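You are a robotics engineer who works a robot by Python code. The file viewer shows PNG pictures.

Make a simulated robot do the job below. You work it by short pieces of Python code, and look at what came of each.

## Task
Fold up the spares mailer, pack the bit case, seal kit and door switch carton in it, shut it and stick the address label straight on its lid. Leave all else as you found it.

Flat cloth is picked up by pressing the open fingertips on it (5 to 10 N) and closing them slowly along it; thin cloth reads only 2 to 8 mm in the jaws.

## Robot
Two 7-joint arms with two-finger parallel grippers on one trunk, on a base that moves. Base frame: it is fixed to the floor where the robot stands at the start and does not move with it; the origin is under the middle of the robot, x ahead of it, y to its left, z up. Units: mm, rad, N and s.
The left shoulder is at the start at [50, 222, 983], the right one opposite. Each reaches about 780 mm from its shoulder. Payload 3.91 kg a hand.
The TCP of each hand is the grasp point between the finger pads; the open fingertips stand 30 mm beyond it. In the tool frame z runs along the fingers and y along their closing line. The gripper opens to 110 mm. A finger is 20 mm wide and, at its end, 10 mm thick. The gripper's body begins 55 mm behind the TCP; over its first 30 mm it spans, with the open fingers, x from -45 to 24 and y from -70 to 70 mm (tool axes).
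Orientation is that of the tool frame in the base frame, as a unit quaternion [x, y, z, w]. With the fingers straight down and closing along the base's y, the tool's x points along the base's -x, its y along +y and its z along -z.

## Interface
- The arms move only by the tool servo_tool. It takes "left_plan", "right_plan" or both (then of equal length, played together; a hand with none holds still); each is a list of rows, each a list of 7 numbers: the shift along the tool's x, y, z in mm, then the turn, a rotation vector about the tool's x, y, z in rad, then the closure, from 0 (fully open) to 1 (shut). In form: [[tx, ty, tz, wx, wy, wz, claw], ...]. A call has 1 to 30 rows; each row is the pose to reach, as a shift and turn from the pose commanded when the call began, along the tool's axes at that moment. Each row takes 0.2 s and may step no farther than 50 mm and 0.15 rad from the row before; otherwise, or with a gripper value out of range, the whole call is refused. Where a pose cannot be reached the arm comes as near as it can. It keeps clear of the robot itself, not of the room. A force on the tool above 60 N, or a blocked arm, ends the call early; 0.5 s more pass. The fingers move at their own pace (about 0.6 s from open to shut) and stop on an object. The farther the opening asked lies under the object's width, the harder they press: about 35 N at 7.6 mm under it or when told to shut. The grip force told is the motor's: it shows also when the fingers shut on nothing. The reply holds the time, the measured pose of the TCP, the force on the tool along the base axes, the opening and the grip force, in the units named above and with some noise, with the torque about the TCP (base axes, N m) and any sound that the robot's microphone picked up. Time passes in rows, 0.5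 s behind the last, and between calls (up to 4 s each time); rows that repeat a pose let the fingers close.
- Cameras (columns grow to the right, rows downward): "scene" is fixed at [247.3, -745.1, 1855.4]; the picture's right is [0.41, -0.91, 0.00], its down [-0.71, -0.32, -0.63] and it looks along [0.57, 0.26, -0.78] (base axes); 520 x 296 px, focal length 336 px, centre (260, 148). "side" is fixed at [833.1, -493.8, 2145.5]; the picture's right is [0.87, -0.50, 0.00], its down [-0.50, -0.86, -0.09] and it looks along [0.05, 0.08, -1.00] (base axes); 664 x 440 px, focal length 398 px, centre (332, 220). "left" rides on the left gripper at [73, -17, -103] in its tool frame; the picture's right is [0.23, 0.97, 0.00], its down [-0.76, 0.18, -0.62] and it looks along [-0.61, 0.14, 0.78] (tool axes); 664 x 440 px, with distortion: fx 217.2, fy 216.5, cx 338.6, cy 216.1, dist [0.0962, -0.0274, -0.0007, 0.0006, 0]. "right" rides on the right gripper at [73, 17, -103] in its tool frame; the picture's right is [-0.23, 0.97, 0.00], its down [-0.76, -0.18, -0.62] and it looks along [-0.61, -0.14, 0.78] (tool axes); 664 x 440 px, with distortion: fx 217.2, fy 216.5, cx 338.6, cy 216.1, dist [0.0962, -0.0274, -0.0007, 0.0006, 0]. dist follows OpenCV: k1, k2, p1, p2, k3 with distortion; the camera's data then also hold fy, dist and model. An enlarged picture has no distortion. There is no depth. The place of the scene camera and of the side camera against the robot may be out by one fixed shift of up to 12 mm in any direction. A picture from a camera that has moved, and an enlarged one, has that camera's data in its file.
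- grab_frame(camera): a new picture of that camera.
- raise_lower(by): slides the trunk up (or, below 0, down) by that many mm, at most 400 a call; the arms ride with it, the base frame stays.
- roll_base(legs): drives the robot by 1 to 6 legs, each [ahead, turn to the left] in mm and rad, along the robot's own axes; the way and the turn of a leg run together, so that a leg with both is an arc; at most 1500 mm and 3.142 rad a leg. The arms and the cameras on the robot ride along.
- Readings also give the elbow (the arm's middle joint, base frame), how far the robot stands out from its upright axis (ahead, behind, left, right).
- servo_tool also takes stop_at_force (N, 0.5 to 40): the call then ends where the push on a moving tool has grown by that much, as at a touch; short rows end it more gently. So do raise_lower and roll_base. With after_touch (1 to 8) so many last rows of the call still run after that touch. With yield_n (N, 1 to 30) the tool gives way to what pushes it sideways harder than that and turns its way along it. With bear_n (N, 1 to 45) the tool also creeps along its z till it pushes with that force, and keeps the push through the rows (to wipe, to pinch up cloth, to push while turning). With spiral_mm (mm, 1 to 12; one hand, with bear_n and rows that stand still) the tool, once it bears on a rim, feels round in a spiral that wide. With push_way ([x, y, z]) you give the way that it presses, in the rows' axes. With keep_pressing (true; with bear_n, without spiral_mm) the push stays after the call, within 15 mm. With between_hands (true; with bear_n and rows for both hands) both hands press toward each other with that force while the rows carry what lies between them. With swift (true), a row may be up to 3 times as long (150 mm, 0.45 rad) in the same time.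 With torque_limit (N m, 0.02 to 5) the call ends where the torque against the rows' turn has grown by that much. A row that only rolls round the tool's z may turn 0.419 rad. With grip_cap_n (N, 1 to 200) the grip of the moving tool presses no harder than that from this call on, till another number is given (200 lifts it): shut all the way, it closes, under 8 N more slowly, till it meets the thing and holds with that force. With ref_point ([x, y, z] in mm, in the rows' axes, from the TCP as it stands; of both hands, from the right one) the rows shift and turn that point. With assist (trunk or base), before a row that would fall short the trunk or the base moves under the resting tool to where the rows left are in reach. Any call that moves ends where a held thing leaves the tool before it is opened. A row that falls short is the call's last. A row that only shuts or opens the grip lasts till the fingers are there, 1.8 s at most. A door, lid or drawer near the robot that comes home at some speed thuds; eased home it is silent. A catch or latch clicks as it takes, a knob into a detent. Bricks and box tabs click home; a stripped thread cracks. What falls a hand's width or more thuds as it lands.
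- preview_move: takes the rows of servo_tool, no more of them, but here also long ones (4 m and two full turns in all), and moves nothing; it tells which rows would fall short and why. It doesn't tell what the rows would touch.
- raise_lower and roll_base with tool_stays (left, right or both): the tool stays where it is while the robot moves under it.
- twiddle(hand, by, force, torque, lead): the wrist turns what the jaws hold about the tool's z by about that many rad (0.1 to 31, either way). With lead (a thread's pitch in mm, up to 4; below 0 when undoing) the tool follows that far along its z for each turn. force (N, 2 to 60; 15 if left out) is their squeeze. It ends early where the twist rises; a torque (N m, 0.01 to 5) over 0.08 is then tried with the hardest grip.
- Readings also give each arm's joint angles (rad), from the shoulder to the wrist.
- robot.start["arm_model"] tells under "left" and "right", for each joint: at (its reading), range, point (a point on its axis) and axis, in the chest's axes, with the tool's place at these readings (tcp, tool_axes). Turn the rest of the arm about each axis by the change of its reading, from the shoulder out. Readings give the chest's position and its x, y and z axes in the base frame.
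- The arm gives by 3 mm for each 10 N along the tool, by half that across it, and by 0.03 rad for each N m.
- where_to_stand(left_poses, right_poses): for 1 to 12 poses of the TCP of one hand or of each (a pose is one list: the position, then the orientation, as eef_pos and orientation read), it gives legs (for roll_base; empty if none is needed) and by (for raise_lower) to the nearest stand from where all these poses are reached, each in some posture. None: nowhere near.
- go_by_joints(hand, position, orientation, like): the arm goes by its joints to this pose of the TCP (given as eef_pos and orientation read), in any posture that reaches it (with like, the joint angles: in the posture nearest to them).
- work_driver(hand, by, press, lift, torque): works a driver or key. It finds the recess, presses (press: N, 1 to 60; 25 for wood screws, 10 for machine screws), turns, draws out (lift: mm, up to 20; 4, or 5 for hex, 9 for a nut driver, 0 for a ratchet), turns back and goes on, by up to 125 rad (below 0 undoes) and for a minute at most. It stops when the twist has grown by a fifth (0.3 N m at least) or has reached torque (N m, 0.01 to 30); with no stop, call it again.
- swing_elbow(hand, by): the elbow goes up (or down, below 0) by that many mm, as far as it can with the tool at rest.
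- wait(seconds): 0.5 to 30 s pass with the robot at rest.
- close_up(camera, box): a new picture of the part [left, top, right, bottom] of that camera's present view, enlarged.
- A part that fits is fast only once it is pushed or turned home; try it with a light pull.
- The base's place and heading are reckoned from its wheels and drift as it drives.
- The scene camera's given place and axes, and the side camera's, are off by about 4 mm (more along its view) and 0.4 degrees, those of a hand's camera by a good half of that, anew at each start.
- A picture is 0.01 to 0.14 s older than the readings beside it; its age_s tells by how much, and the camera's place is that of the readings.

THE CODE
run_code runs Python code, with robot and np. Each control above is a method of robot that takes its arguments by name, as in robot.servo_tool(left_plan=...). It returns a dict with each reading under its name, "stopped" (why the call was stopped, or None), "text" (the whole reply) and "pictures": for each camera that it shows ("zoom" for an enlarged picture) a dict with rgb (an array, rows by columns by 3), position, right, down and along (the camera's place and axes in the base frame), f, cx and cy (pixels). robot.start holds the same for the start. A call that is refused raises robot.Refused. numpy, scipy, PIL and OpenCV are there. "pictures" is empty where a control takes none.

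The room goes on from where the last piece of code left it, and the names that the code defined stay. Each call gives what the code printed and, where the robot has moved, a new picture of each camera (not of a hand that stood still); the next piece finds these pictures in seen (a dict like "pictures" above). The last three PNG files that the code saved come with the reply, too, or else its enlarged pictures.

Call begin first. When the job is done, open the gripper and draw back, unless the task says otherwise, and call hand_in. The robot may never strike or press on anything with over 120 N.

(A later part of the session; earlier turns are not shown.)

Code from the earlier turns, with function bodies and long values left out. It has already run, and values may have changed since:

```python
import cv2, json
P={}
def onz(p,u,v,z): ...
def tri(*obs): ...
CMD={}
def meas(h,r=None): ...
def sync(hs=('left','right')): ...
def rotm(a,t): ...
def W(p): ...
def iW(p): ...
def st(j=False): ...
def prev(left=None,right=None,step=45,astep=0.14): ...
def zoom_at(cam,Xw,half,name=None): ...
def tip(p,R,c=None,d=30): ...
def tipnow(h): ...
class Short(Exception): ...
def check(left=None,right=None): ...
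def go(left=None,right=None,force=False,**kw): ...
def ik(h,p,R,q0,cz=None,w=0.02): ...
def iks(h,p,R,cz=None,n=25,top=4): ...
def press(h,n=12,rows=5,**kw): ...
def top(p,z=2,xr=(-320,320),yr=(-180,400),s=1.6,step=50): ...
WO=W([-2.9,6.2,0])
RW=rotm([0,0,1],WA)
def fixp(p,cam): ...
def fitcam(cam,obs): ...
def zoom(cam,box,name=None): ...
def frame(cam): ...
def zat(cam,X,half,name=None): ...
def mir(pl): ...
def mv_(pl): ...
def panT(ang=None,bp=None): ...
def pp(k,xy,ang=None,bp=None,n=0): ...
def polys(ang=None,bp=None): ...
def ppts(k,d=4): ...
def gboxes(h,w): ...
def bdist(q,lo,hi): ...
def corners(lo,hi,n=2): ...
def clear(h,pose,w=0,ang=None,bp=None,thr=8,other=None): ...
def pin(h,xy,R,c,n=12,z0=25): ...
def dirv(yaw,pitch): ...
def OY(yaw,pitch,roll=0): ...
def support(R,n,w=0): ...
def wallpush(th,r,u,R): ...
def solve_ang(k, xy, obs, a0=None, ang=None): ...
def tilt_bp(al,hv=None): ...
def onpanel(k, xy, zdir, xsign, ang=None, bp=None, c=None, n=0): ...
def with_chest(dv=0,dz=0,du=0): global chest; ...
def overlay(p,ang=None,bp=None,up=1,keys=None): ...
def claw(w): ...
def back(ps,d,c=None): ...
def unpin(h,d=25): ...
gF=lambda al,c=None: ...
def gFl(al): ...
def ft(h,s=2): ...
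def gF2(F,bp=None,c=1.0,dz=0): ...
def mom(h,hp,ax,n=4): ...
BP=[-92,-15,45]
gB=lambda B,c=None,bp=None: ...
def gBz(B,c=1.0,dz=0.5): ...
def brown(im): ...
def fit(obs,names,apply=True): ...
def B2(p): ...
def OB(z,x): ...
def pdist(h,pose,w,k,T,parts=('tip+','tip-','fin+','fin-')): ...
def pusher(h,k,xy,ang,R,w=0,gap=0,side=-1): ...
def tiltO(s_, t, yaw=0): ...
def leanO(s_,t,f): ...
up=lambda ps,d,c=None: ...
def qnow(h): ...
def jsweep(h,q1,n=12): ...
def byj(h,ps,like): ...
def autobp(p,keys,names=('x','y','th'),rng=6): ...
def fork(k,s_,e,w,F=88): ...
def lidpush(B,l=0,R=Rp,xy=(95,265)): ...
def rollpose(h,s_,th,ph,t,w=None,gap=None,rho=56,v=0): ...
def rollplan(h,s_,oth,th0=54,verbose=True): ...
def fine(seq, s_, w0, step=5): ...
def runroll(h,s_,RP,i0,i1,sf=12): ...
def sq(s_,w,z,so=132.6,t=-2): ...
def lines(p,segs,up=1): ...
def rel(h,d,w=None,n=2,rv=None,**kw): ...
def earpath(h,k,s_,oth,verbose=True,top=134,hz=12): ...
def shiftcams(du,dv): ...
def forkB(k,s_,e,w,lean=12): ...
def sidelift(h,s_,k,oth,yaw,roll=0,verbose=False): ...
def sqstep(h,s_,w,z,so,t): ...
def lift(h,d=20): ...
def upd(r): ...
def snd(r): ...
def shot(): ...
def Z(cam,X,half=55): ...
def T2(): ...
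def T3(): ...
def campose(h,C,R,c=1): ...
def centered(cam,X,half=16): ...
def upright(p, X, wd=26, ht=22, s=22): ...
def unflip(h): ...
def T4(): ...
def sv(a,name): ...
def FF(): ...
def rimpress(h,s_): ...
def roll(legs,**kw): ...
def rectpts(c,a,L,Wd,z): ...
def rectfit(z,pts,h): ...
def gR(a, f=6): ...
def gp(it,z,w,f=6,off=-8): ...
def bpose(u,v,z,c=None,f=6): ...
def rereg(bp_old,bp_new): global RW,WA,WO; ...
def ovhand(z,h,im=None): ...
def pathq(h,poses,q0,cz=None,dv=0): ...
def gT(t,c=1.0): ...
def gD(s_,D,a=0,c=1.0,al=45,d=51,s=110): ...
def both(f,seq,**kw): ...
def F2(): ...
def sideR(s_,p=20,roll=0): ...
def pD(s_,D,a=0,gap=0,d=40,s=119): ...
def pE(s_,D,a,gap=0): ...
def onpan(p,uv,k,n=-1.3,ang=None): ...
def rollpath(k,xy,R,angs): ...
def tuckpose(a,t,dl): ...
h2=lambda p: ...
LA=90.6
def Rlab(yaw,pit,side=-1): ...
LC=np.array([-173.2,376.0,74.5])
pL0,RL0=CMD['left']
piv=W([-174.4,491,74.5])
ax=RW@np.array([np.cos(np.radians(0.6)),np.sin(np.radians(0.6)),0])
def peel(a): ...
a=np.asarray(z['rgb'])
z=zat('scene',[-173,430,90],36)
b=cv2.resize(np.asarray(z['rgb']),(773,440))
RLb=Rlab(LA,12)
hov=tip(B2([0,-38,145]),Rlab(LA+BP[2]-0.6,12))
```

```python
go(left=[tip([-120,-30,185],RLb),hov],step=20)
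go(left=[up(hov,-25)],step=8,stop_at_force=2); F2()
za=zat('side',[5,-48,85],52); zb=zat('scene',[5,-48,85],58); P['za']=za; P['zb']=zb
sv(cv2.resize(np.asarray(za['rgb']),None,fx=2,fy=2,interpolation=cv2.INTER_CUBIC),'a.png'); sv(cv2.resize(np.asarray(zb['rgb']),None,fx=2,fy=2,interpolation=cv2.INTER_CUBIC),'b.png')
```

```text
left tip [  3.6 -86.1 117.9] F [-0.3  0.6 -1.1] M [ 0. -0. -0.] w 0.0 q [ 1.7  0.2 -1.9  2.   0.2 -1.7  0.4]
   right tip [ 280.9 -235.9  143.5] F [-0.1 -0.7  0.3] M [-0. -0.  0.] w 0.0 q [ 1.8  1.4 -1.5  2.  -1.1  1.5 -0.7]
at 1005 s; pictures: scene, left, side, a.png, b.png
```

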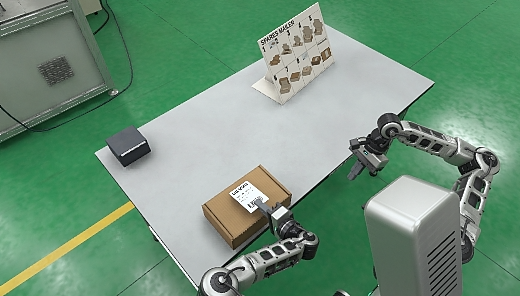

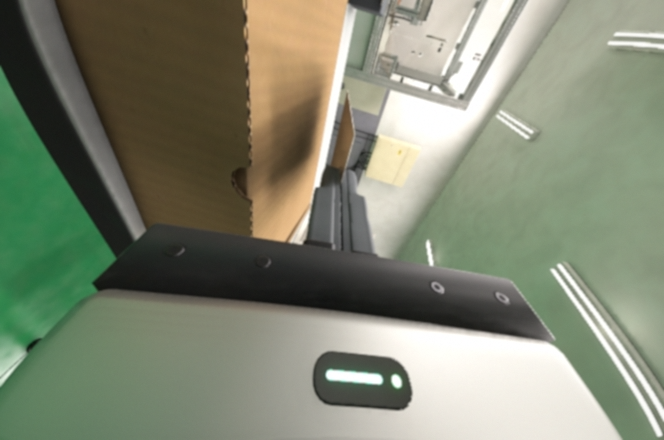

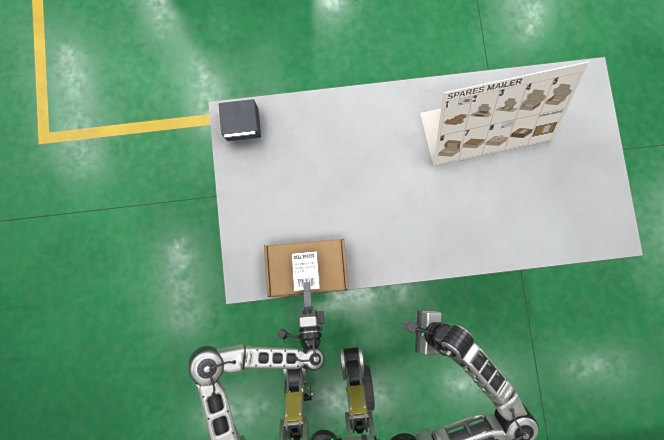

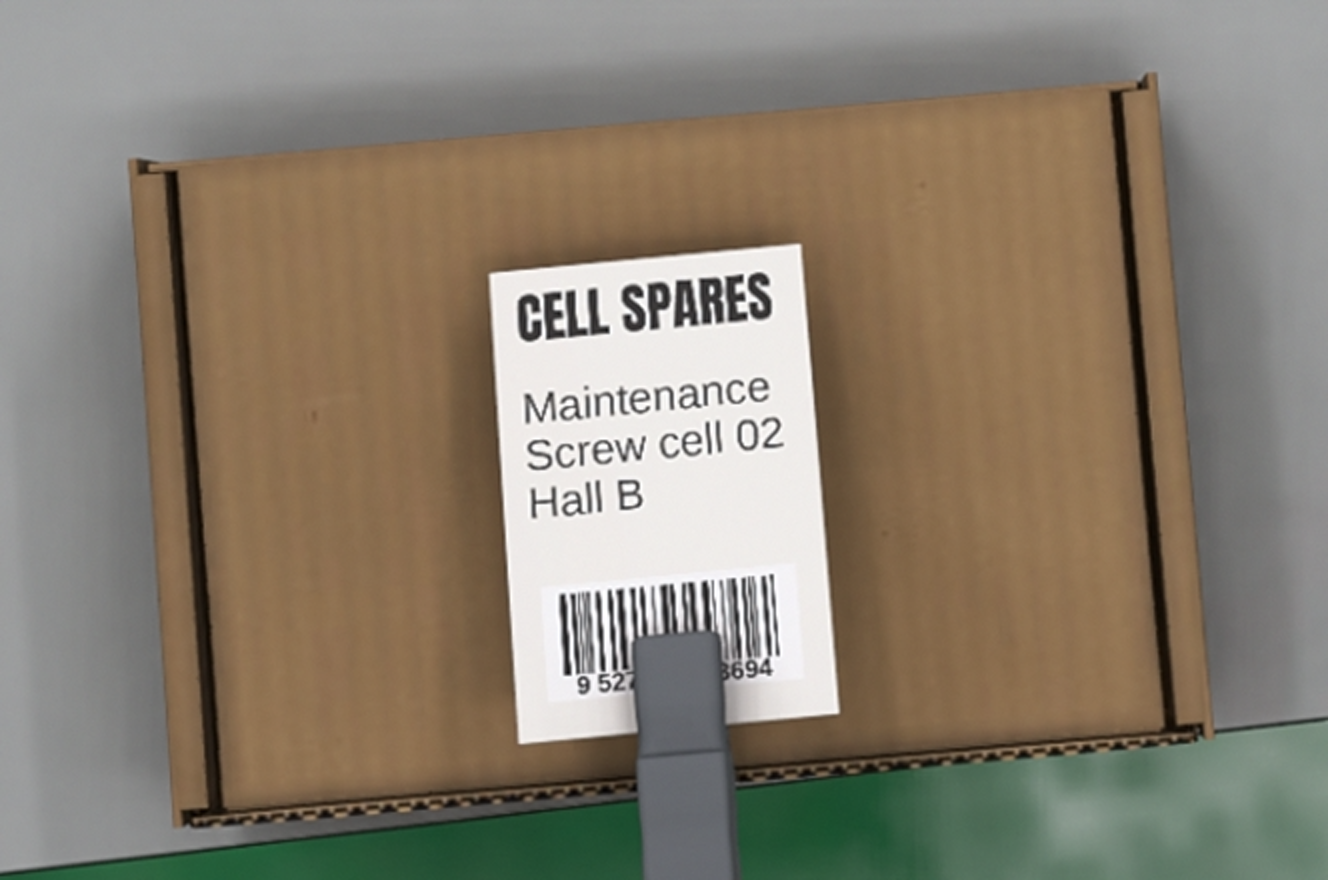

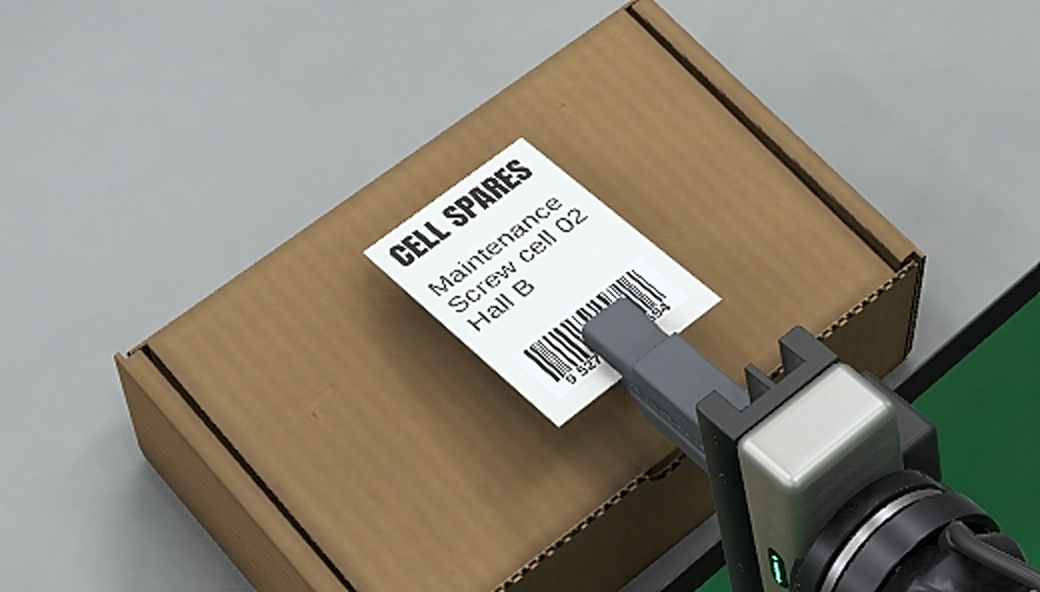

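```python
za,zb=P['za'],P['zb']
LL=[]
for a,b in zip([(489,273),(801,244),(840,713),(519,744)],[(363,251),(522,138),(722,299),(559,428)]):
    X,e=tri((za,*h2(a)),(zb,*h2(b))); print(iW(X),e); LL.append(iW(X))
BB=[]
for a,b in zip([(128,160),(1214,738)],[(115,355),(925,257)]):
    X,e=tri((za,*h2(a)),(zb,*h2(b))); print('box',iW(X),e); BB.append(iW(X))
zt=np.mean([b[2] for b in BB])
bx=rectfit(za,[h2(p) for p in [(128,160),(1157,72),(1214,738),(173,827)]],zt); print('box',bx)
X=np.array([iW(onz(za,*h2(p),WO[2]+zt)) for p in [(128,160),(1157,72),(1214,738),(173,827)]]); w=X[1]+X[2]-X[0]-X[3]; print('box angle by long edges',np.degrees(np.arctan2(w[1],w[0])))
LL=np.array(LL); L=LL[0]+LL[1]-LL[2]-LL[3]; w=LL[1]+LL[2]-LL[0]-LL[3]
print('label centre',LL.mean(0),'long',np.degrees(np.arctan2(L[1],L[0])),'short',np.degrees(np.arctan2(w[1],w[0])),'pitch',np.degrees(np.arctan2(L[2],np.hypot(*L[:2]))),'roll',np.degrees(np.arctan2(w[2],w[0])))
print(np.round(RW.T@meas('left')[1],3))
```

```text
[-32.5  -3.1 103.1] [0.0, 0.0]
[ 43.9  -3.9 102.2] [0.0, 0.0]
[  43.2 -115.8  126.4] [0.2, 0.2]
[ -33.3 -115.4  125.5] [0.3, 0.3]
box [-121.3   34.5   81.1] [0.1, 0.1]
box [ 132.  -134.4   79.8] [0.2, 0.2]
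box (array([  5.3, -49.9,  80.5]), np.float64(88.85361919759956), np.float64(164.35901335071097), np.float64(256.9043792477742))
box angle by long edges -1.051997073536421
label centre [  5.3 -59.5 114.3] long 89.60958584415715 short -0.4607561626480851 pitch -11.720760809544121 roll 0.031566739142686706
[[-1.   0.   0. ]
 [ 0.   0.2  1. ]
 [-0.   1.  -0.2]]
at 1005 s; pictures: none, as the robot has not moved
```

```python
BP[:]=[5.3,-49.9,-1.1]
pc,Rc=CMD['left']; cen=W([4,-57,110]); Rz=rotm([0,0,1],np.radians(-0.65))
lab1=(cen+Rz@(pc-cen)+RW@np.array([0.2,12.7,-19.5]),Rz@Rc,1.0)
print(clear('left',up(lab1,-4),0,thr=12))
go(left=[up(lab1,14),lab1],step=3,stop_at_force=2); upd(robot.wait(seconds=0.5)); F2()
Rp=OY(135,66); pr0=tip([12,-12,84],Rp,1.0)
print(clear('right',pr0,0,thr=8,other=(lab1[0],lab1[1],0)), check(right=[tip([150,-100,170],Rp,1.0),up(pr0,40),pr0]))
za=zat('side',[5,-48,85],52); zb=zat('scene',[5,-48,85],58); P['za']=za; P['zb']=zb
sv(cv2.resize(np.asarray(za['rgb']),None,fx=2,fy=2,interpolation=cv2.INTER_CUBIC),'a.png'); sv(cv2.resize(np.asarray(zb['rgb']),None,fx=2,fy=2,interpolation=cv2.INTER_CUBIC),'b.png')
sv(zat('left',tipnow('left')+[0,50,-14],80)['rgb'],'c.png')
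```

```text
[(10.2, 'tip-', 'lid')]
   left tip [  4.9 -74.   99.6] F [-1.2 -0.8  0.2] M [-0.  0. -0.] w 0.0 q [ 1.6  0.2 -2.   2.   0.2 -1.6  0.4]
   right tip [ 280.9 -235.9  143.4] F [ 0.1 -0.4  0.4] M [ 0.  0. -0.] w 0.0 q [ 1.8  1.4 -1.5  2.  -1.1  1.5 -0.7]
[(2.5, 'tip+', 'lid'), (2.6, 'tip-', 'lid')] (True, 'every row is in reach')
at 1008 s; pictures: scene, left, side, a.png, b.png, c.png
```

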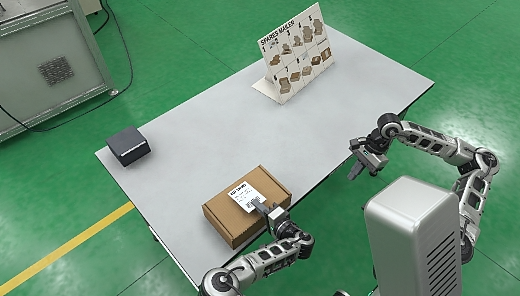

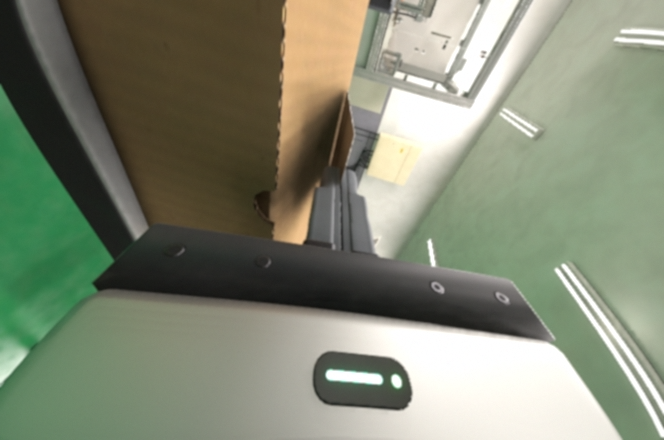

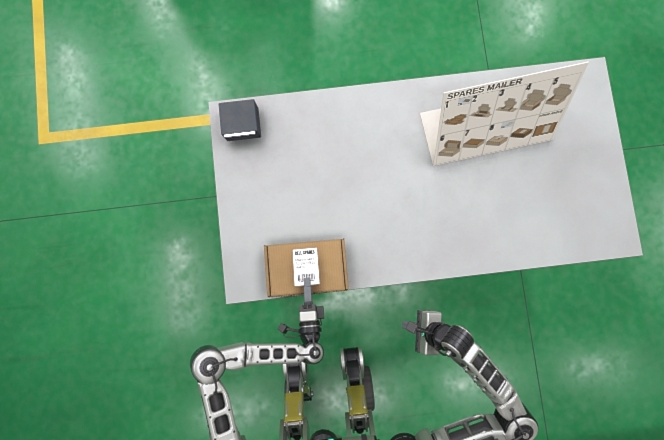

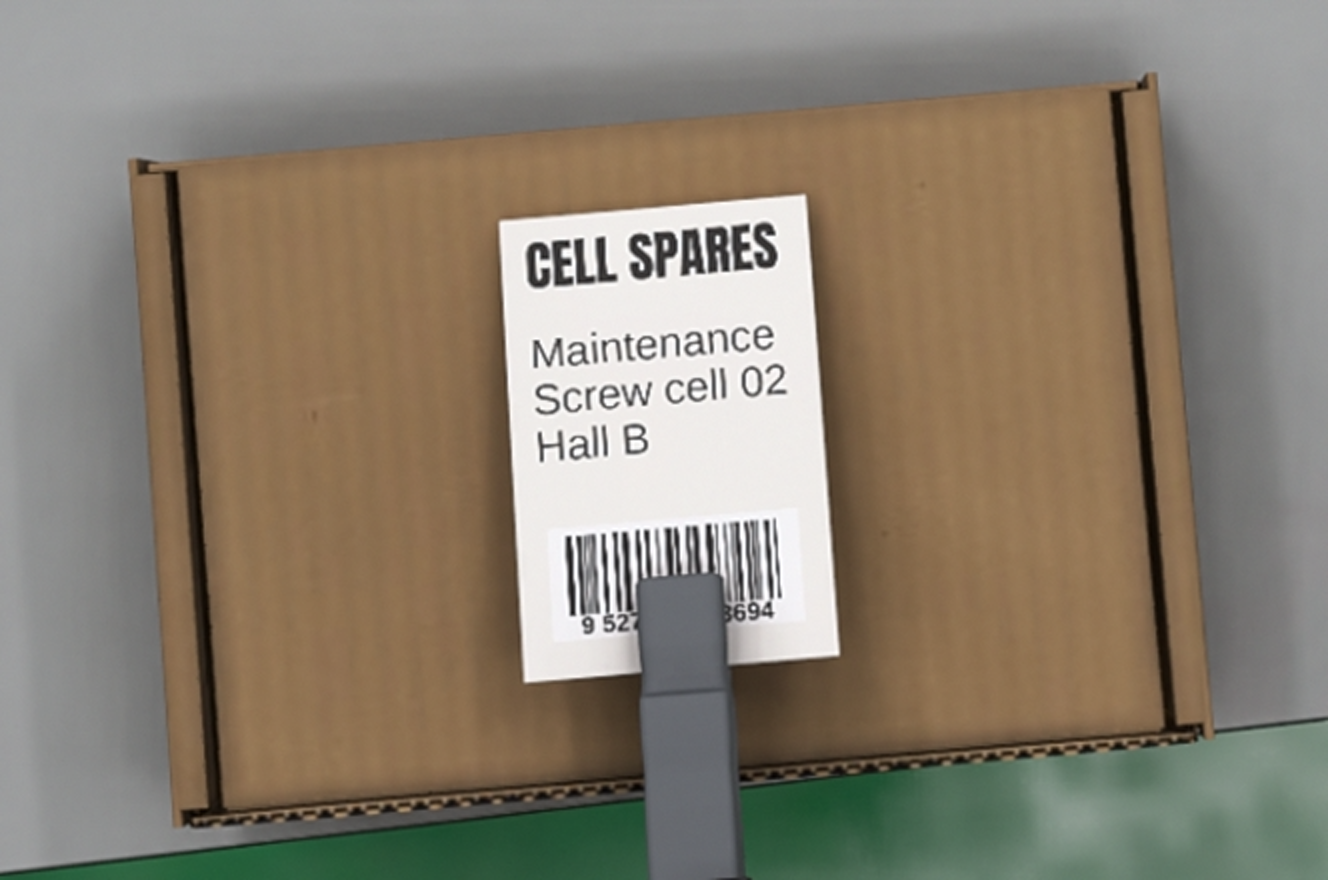

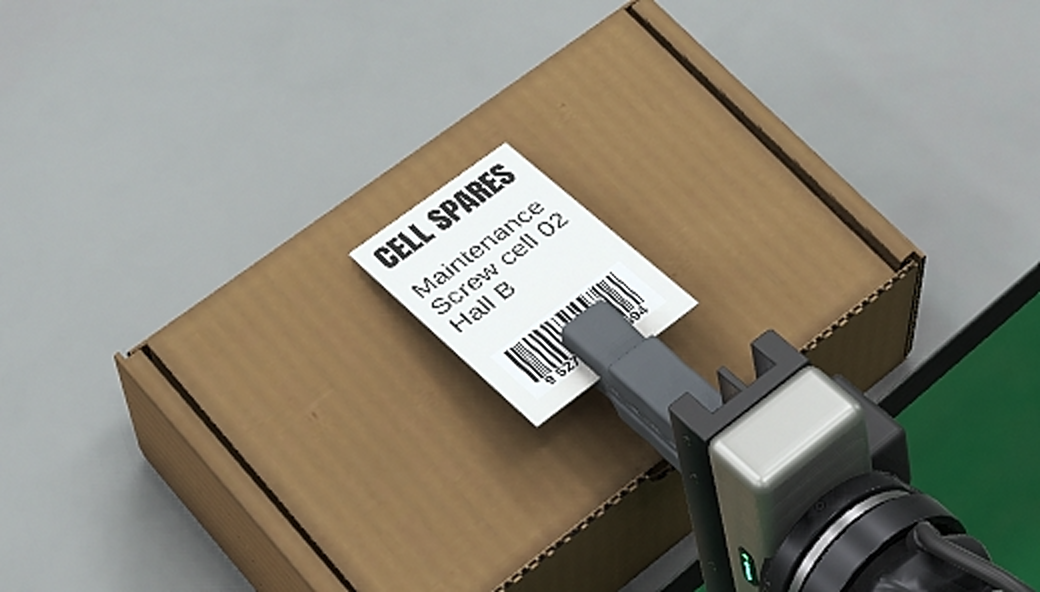

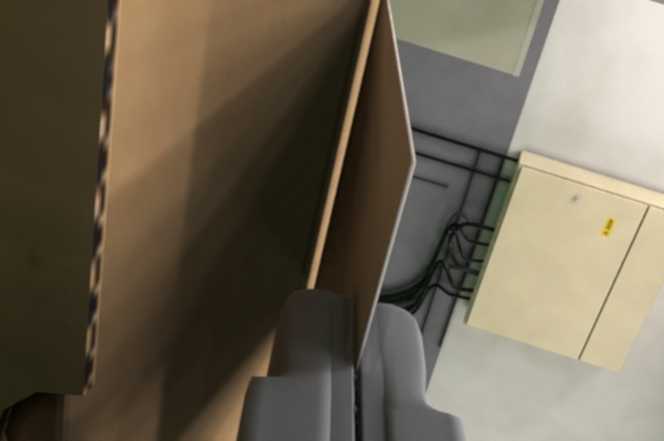

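```python
za,zb=P['za'],P['zb']
def labm(A,B):
    LL=np.array([iW(tri((za,*h2(a)),(zb,*h2(b)))[0]) for a,b in zip(A,B)]); print(LL)
    L=LL[0]+LL[1]-LL[2]-LL[3]; w=LL[1]+LL[2]-LL[0]-LL[3]
    print('label centre',LL.mean(0),'long',np.degrees(np.arctan2(L[1],L[0])),'short',np.degrees(np.arctan2(w[1],w[0])),'pitch',np.degrees(np.arctan2(L[2],np.hypot(*L[:2]))),'roll',np.degrees(np.arctan2(w[2],w[0])))
labm([(499,221),(806,194),(840,656),(524,683)],[(349,254),(506,142),(698,302),(537,427)])
```

```text
[[ -30.8    9.9   83. ]
 [  45.6    8.7   83.4]
 [  43.6 -103.4  107.9]
 [ -32.7 -102.3  106.9]]
label centre [  6.4 -46.8  95.3] long 89.00171222958004 short -0.8787694142394891 pitch -12.177293221940197 roll 0.4778738320965822
at 1008 s; pictures: none, as the robot has not moved
```

```python
pr0=tip([6,9,84],Rp,1.0)
go(right=[tip([150,-100,170],Rp,1.0),up(pr0,45),up(pr0,18)],astep=0.14)
pc,Rc=CMD['left']
go(left=[(pc+RW@np.array([-1,0,-3.6]),Rc,1.0)],step=1,stop_at_force=1.5,quiet=True); F2()
a=np.asarray(zat('left',tipnow('left')+[0,50,-14],80)['rgb'])[:440]
go(right=[up(pr0,-4)],step=1.2,stop_at_force=2,quiet=True); F2()
press('right',4,4); F2()
b=np.asarray(zat('left',tipnow('left')+[0,50,-14],80)['rgb'])[:440]; sv(np.concatenate([a,b],1),'c.png')
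zb=zat('scene',[5,-48,85],58); sv(cv2.resize(np.asarray(zb['rgb']),None,fx=2,fy=2,interpolation=cv2.INTER_CUBIC),'b.png')
```

```text
left tip [  3.1 -74.2  97.6] F [0.5 0.9 1.7] M [ 0.1 -0.  -0. ] w 0.0 q [ 1.6  0.2 -2.   2.   0.2 -1.6  0.4]
   right tip [  5.2   8.4 103.2] F [ 0.2 -0.1  0.5] M [ 0.  0. -0.] w 0.0 q [ 1.7  0.2 -1.6  1.  -1.5  1.2  0. ]
   left tip [  2.8 -74.3  97.6] F [ 0.9 -0.5  2. ] M [ 0.1 -0.  -0.1] w 0.0 q [ 1.6  0.2 -2.   2.   0.2 -1.6  0.4]
   right tip [ 4.   8.5 85.7] F [-0.1  1.8 -0.7] M [ 0.  0. -0.] w 0.0 q [ 1.7  0.2 -1.6  1.  -1.5  1.2  0. ]
[]
   left tip [  2.9 -74.4  97.7] F [ 0.6  0.8 -0.4] M [ 0.1 -0.  -0. ] w 0.0 q [ 1.6  0.2 -2.   2.   0.2 -1.6  0.4]
   right tip [ 4.8 10.2 86.6] F [ 1.4 -1.5  4.7] M [-0.1 -0.   0. ] w 0.0 q [ 1.7  0.2 -1.6  1.  -1.5  1.2  0. ]
at 1017 s; pictures: scene, right, side, c.png, b.png
```

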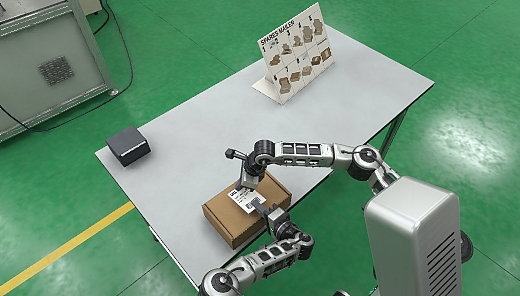

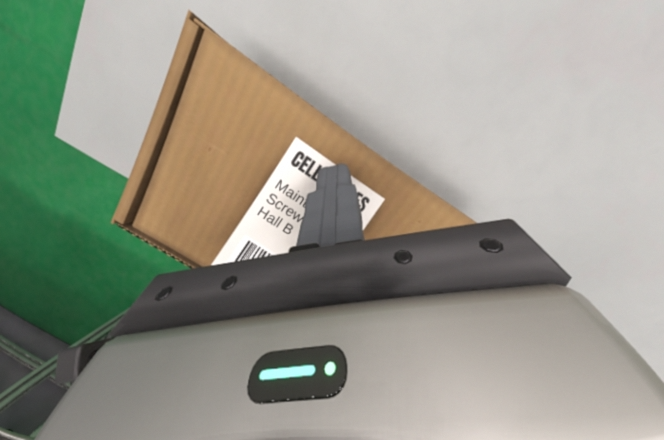

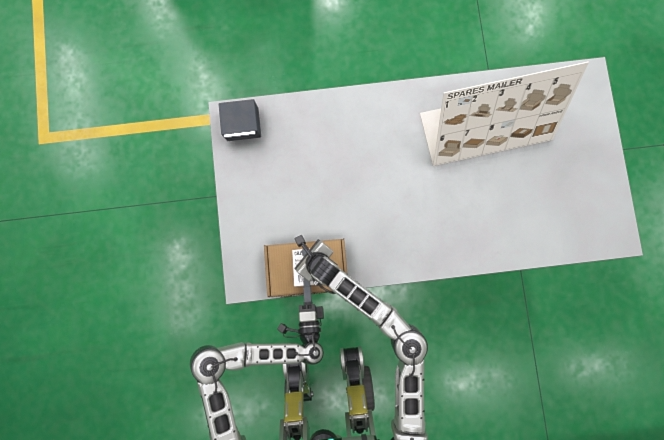

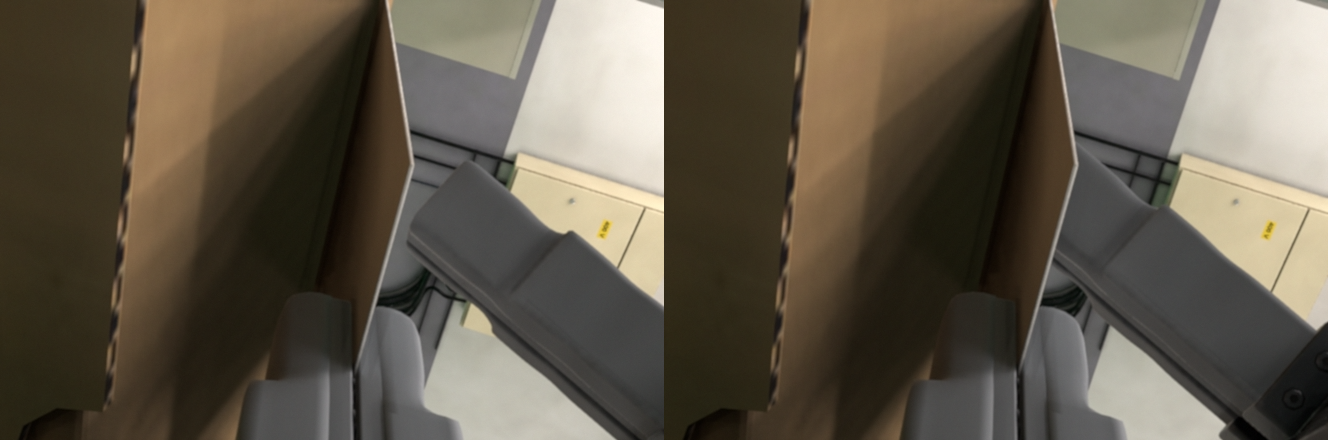

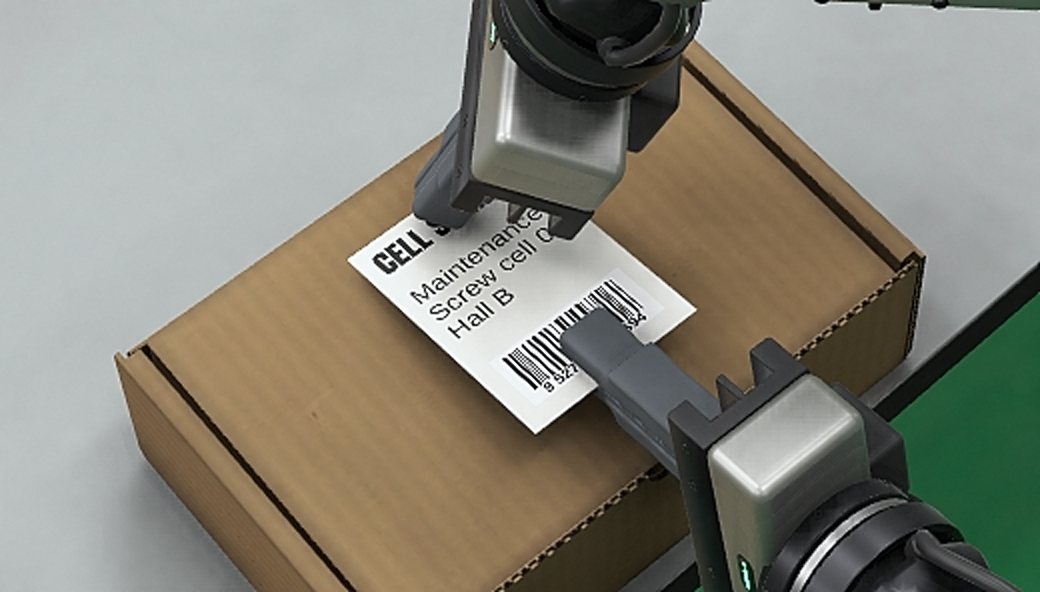

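```python
go(left=[(None,None,claw(4)),(None,None,claw(7)),(None,None,claw(7))]); F2()
a=np.asarray(zat('left',tipnow('left')+[0,50,-14],80)['rgb'])[:440]
pc,Rc=CMD['left']
r=go(left=[(pc+RW@np.array([0,-10,0]),Rc,None)],step=1.5,stop_at_force=2.5); F2()
b=np.asarray(zat('left',tipnow('left')+[0,50,-14],80)['rgb'])[:440]; sv(np.concatenate([a,b],1),'c.png')
zb=zat('scene',[5,-48,85],58); sv(cv2.resize(np.asarray(zb['rgb']),None,fx=2,fy=2,interpolation=cv2.INTER_CUBIC),'b.png')
```

```text
left tip [  2.9 -74.8  97.7] F [-0.7  0.8 -0.7] M [ 0. -0. -0.] w 6.3 q [ 1.6  0.2 -2.   2.   0.2 -1.6  0.4]
   right tip [ 5.3  9.3 86.6] F [ 0.6 -2.2  3.6] M [-0.1  0.   0. ] w 0.0 q [ 1.7  0.2 -1.6  1.  -1.5  1.2  0. ]
   left tip [  3.  -84.2  97.2] F [-0.5 -0.5 -0.8] M [-0.  0.  0.] w 6.3 q [ 1.6  0.2 -2.   2.   0.2 -1.7  0.4]
   right tip [ 5.2  9.5 86.2] F [ 1.2 -1.6  3. ] M [-0.1 -0.  -0. ] w 0.0 q [ 1.7  0.2 -1.6  1.  -1.5  1.2  0. ]
at 1021 s; pictures: scene, left, side, c.png, b.png
```

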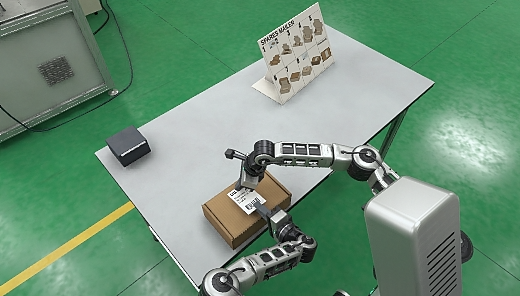

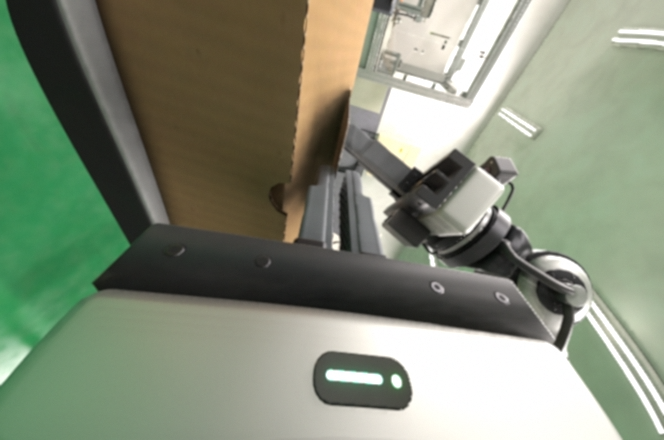

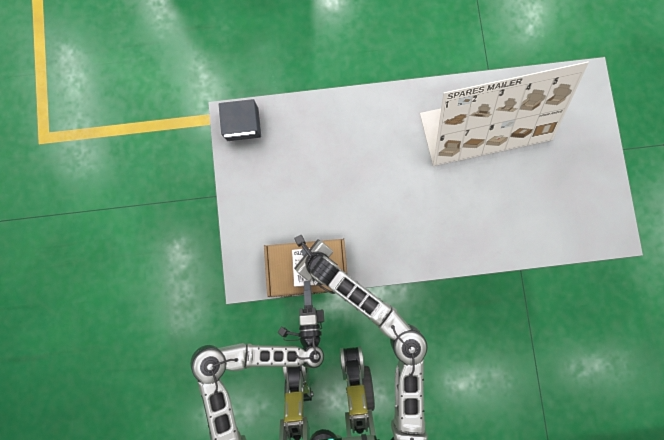

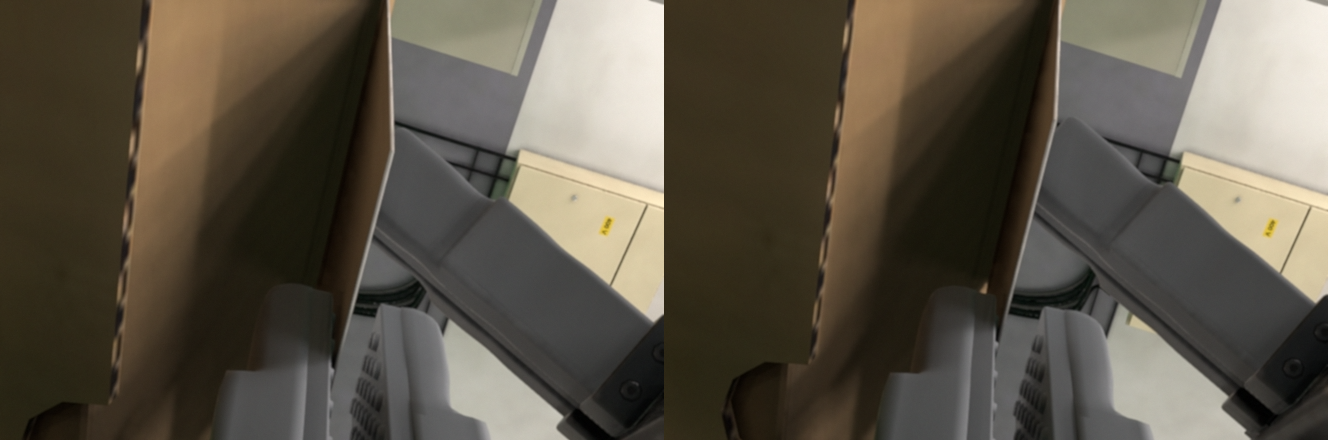

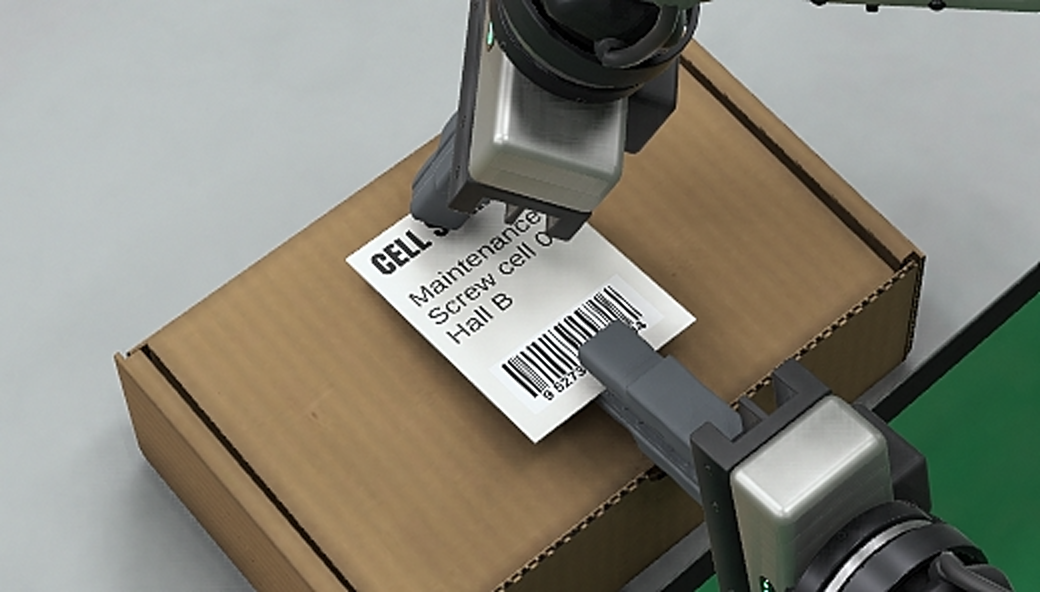

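```python
pc,Rc=CMD['left']
r=go(left=[(pc+RW@np.array([0,-8,-2]),Rc,None),(pc+RW@np.array([0,-22,-2]),Rc,None)],step=1.5,stop_at_force=2.5); F2()
b=np.asarray(zat('left',tipnow('left')+[0,50,-14],80)['rgb'])[:440]; sv(b,'c.png')
go(left=[(pc+RW@np.array([-10,-45,25]),Rc,None)])
za=zat('side',[5,-48,85],52); zb=zat('scene',[5,-48,85],58); P['za']=za; P['zb']=zb
sv(cv2.resize(np.asarray(za['rgb']),None,fx=2,fy=2,interpolation=cv2.INTER_CUBIC),'a.png'); sv(cv2.resize(np.asarray(zb['rgb']),None,fx=2,fy=2,interpolation=cv2.INTER_CUBIC),'b.png')
```

```text
left tip [   3.3 -107.2   95.1] F [-0.8  0.1  0.1] M [ 0. -0.  0.] w 5.7 q [ 1.6  0.2 -2.   2.1  0.1 -1.7  0.4]
   right tip [ 3.5 10.2 83.6] F [ 1.8 -1.6  4.2] M [-0. -0.  0.] w 0.0 q [ 1.7  0.2 -1.6  1.  -1.5  1.2  0. ]
at 1025 s; pictures: scene, left, side, c.png, a.png, b.png
```

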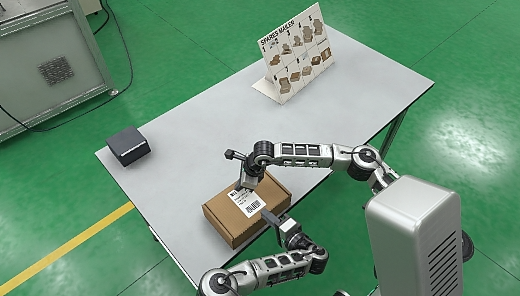

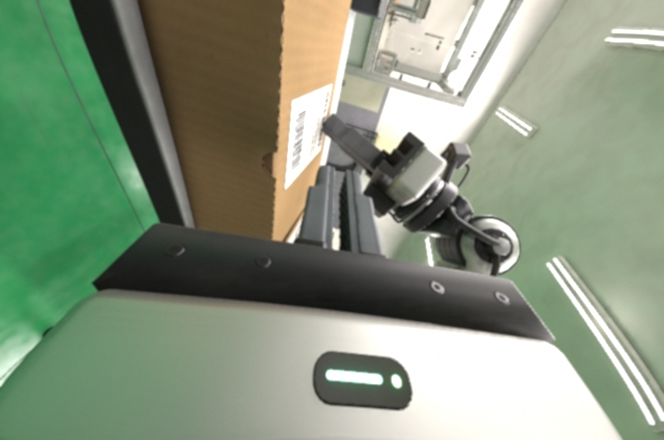

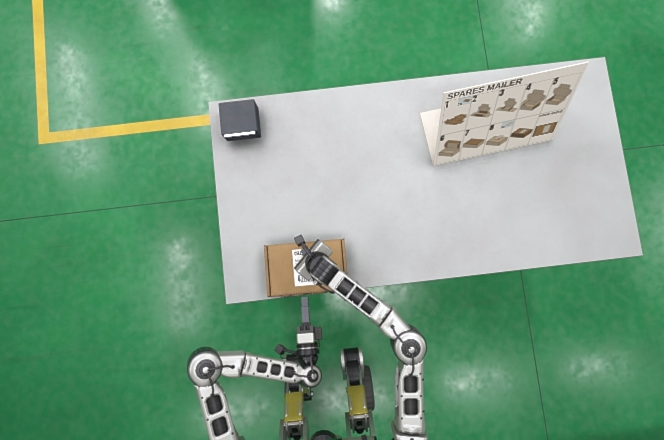

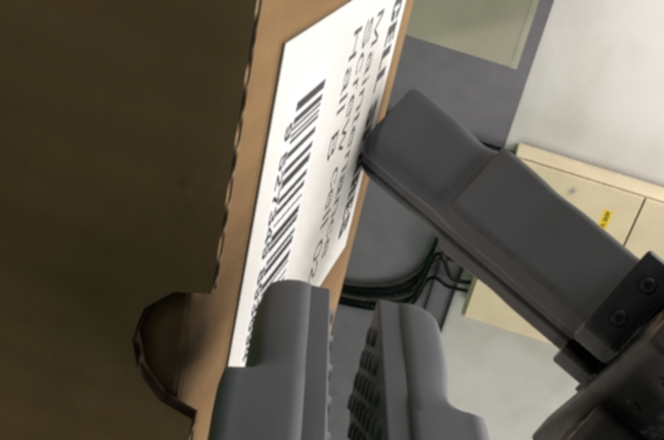

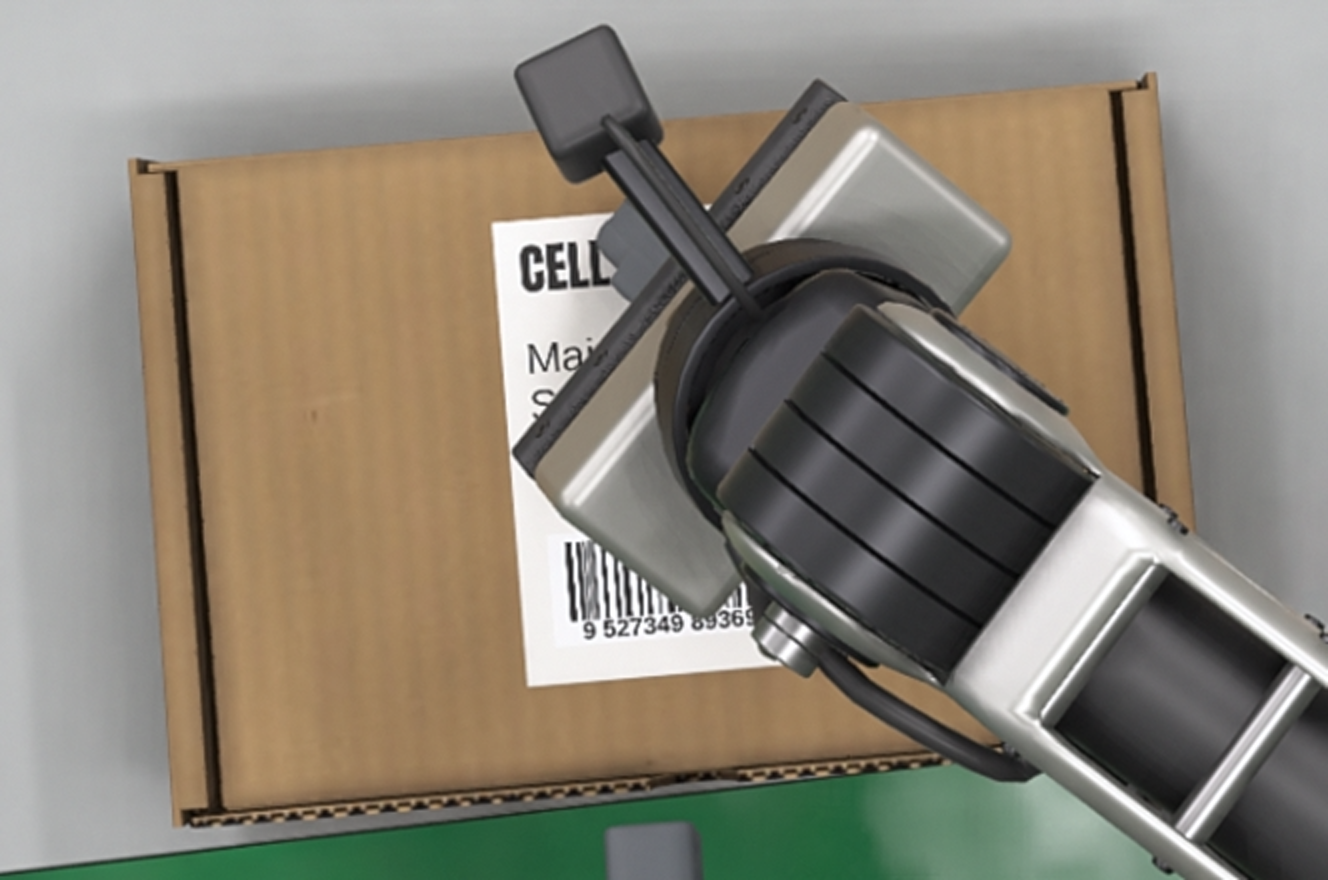

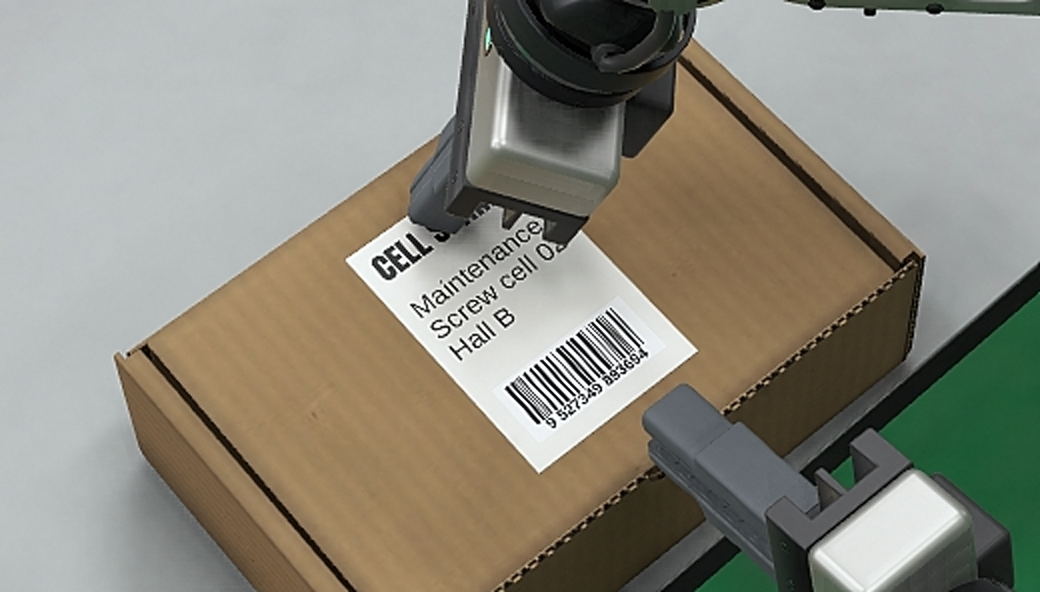

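```python
press('right',10,6); F2()
sync(['right']); rel('right',[0,0,12],n=3); rel('right',[0,0,35],n=3); sync(['right'])
go(left=[tip([-120,-130,150],Rlab(85,15),claw(30)),tip([-260,-100,200],Rlab(85,20),claw(30))])
roll([[75,0]])
Rv=OY(135,89.9)
go(right=[tip([120,-60,150],OY(135,75),1.0),tip([230,-100,170],Rv,1.0)]); st(True)
za=zat('side',[5,-48,85],52); zb=zat('scene',[5,-48,85],58); P['za']=za; P['zb']=zb
sv(cv2.resize(np.asarray(za['rgb']),None,fx=2,fy=2,interpolation=cv2.INTER_CUBIC),'a.png'); sv(cv2.resize(np.asarray(zb['rgb']),None,fx=2,fy=2,interpolation=cv2.INTER_CUBIC),'b.png')
```

```text
[]
   left tip [  -6.2 -131.3  122.5] F [-0.6  0.5 -0.3] M [ 0. -0.  0.] w 5.7 q [ 1.7  0.2 -1.9  2.2  0.2 -1.8  0.4]
   right tip [ 2.8 10.2 82.4] F [ 3.  -2.1  7.4] M [-0.  -0.1 -0. ] w 0.0 q [ 1.7  0.2 -1.6  1.  -1.5  1.2  0. ]
right tip [ 1.6 10.2 89.1] F [-0.1 -1.3 -0.2] w 0.0 gf 14.4
right tip [  3.3  11.1 123.9] F [0.2 1.5 0.2] w 0.0 gf 14.7
None [533.3, -904.6, 1.128] chest [   8.1 -535.1  241.8] hd 90.05340100072843
left tcp [-262.6  -56.2  210.8] z [0.08, 0.94, -0.34] x [-1.0, 0.08, -0.0] F [-0.4  0.1  0. ] w 30.0 gf 0.0 elb [-502.  -415.1  273.3] ('q', [2.117, 1.37, -2.019, 2.361, 0.562, -0.925, -0.258])
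right tcp [ 230.5 -100.3  200.5] z [-0.0, 0.0, -1.0] x [-0.71, 0.71, 0.0] F [ 0.4  0.2 -0.9] w 0.0 gf 14.7 elb [ 441.8 -287.8  319.7] ('q', [1.936, 0.845, -1.566, 1.717, -1.285, 1.803, 0.127])
t 1034.3 stopped None chest [   8.3 -535.7  241.8]
at 1034 s; pictures: scene, right, left, side, a.png, b.png
```

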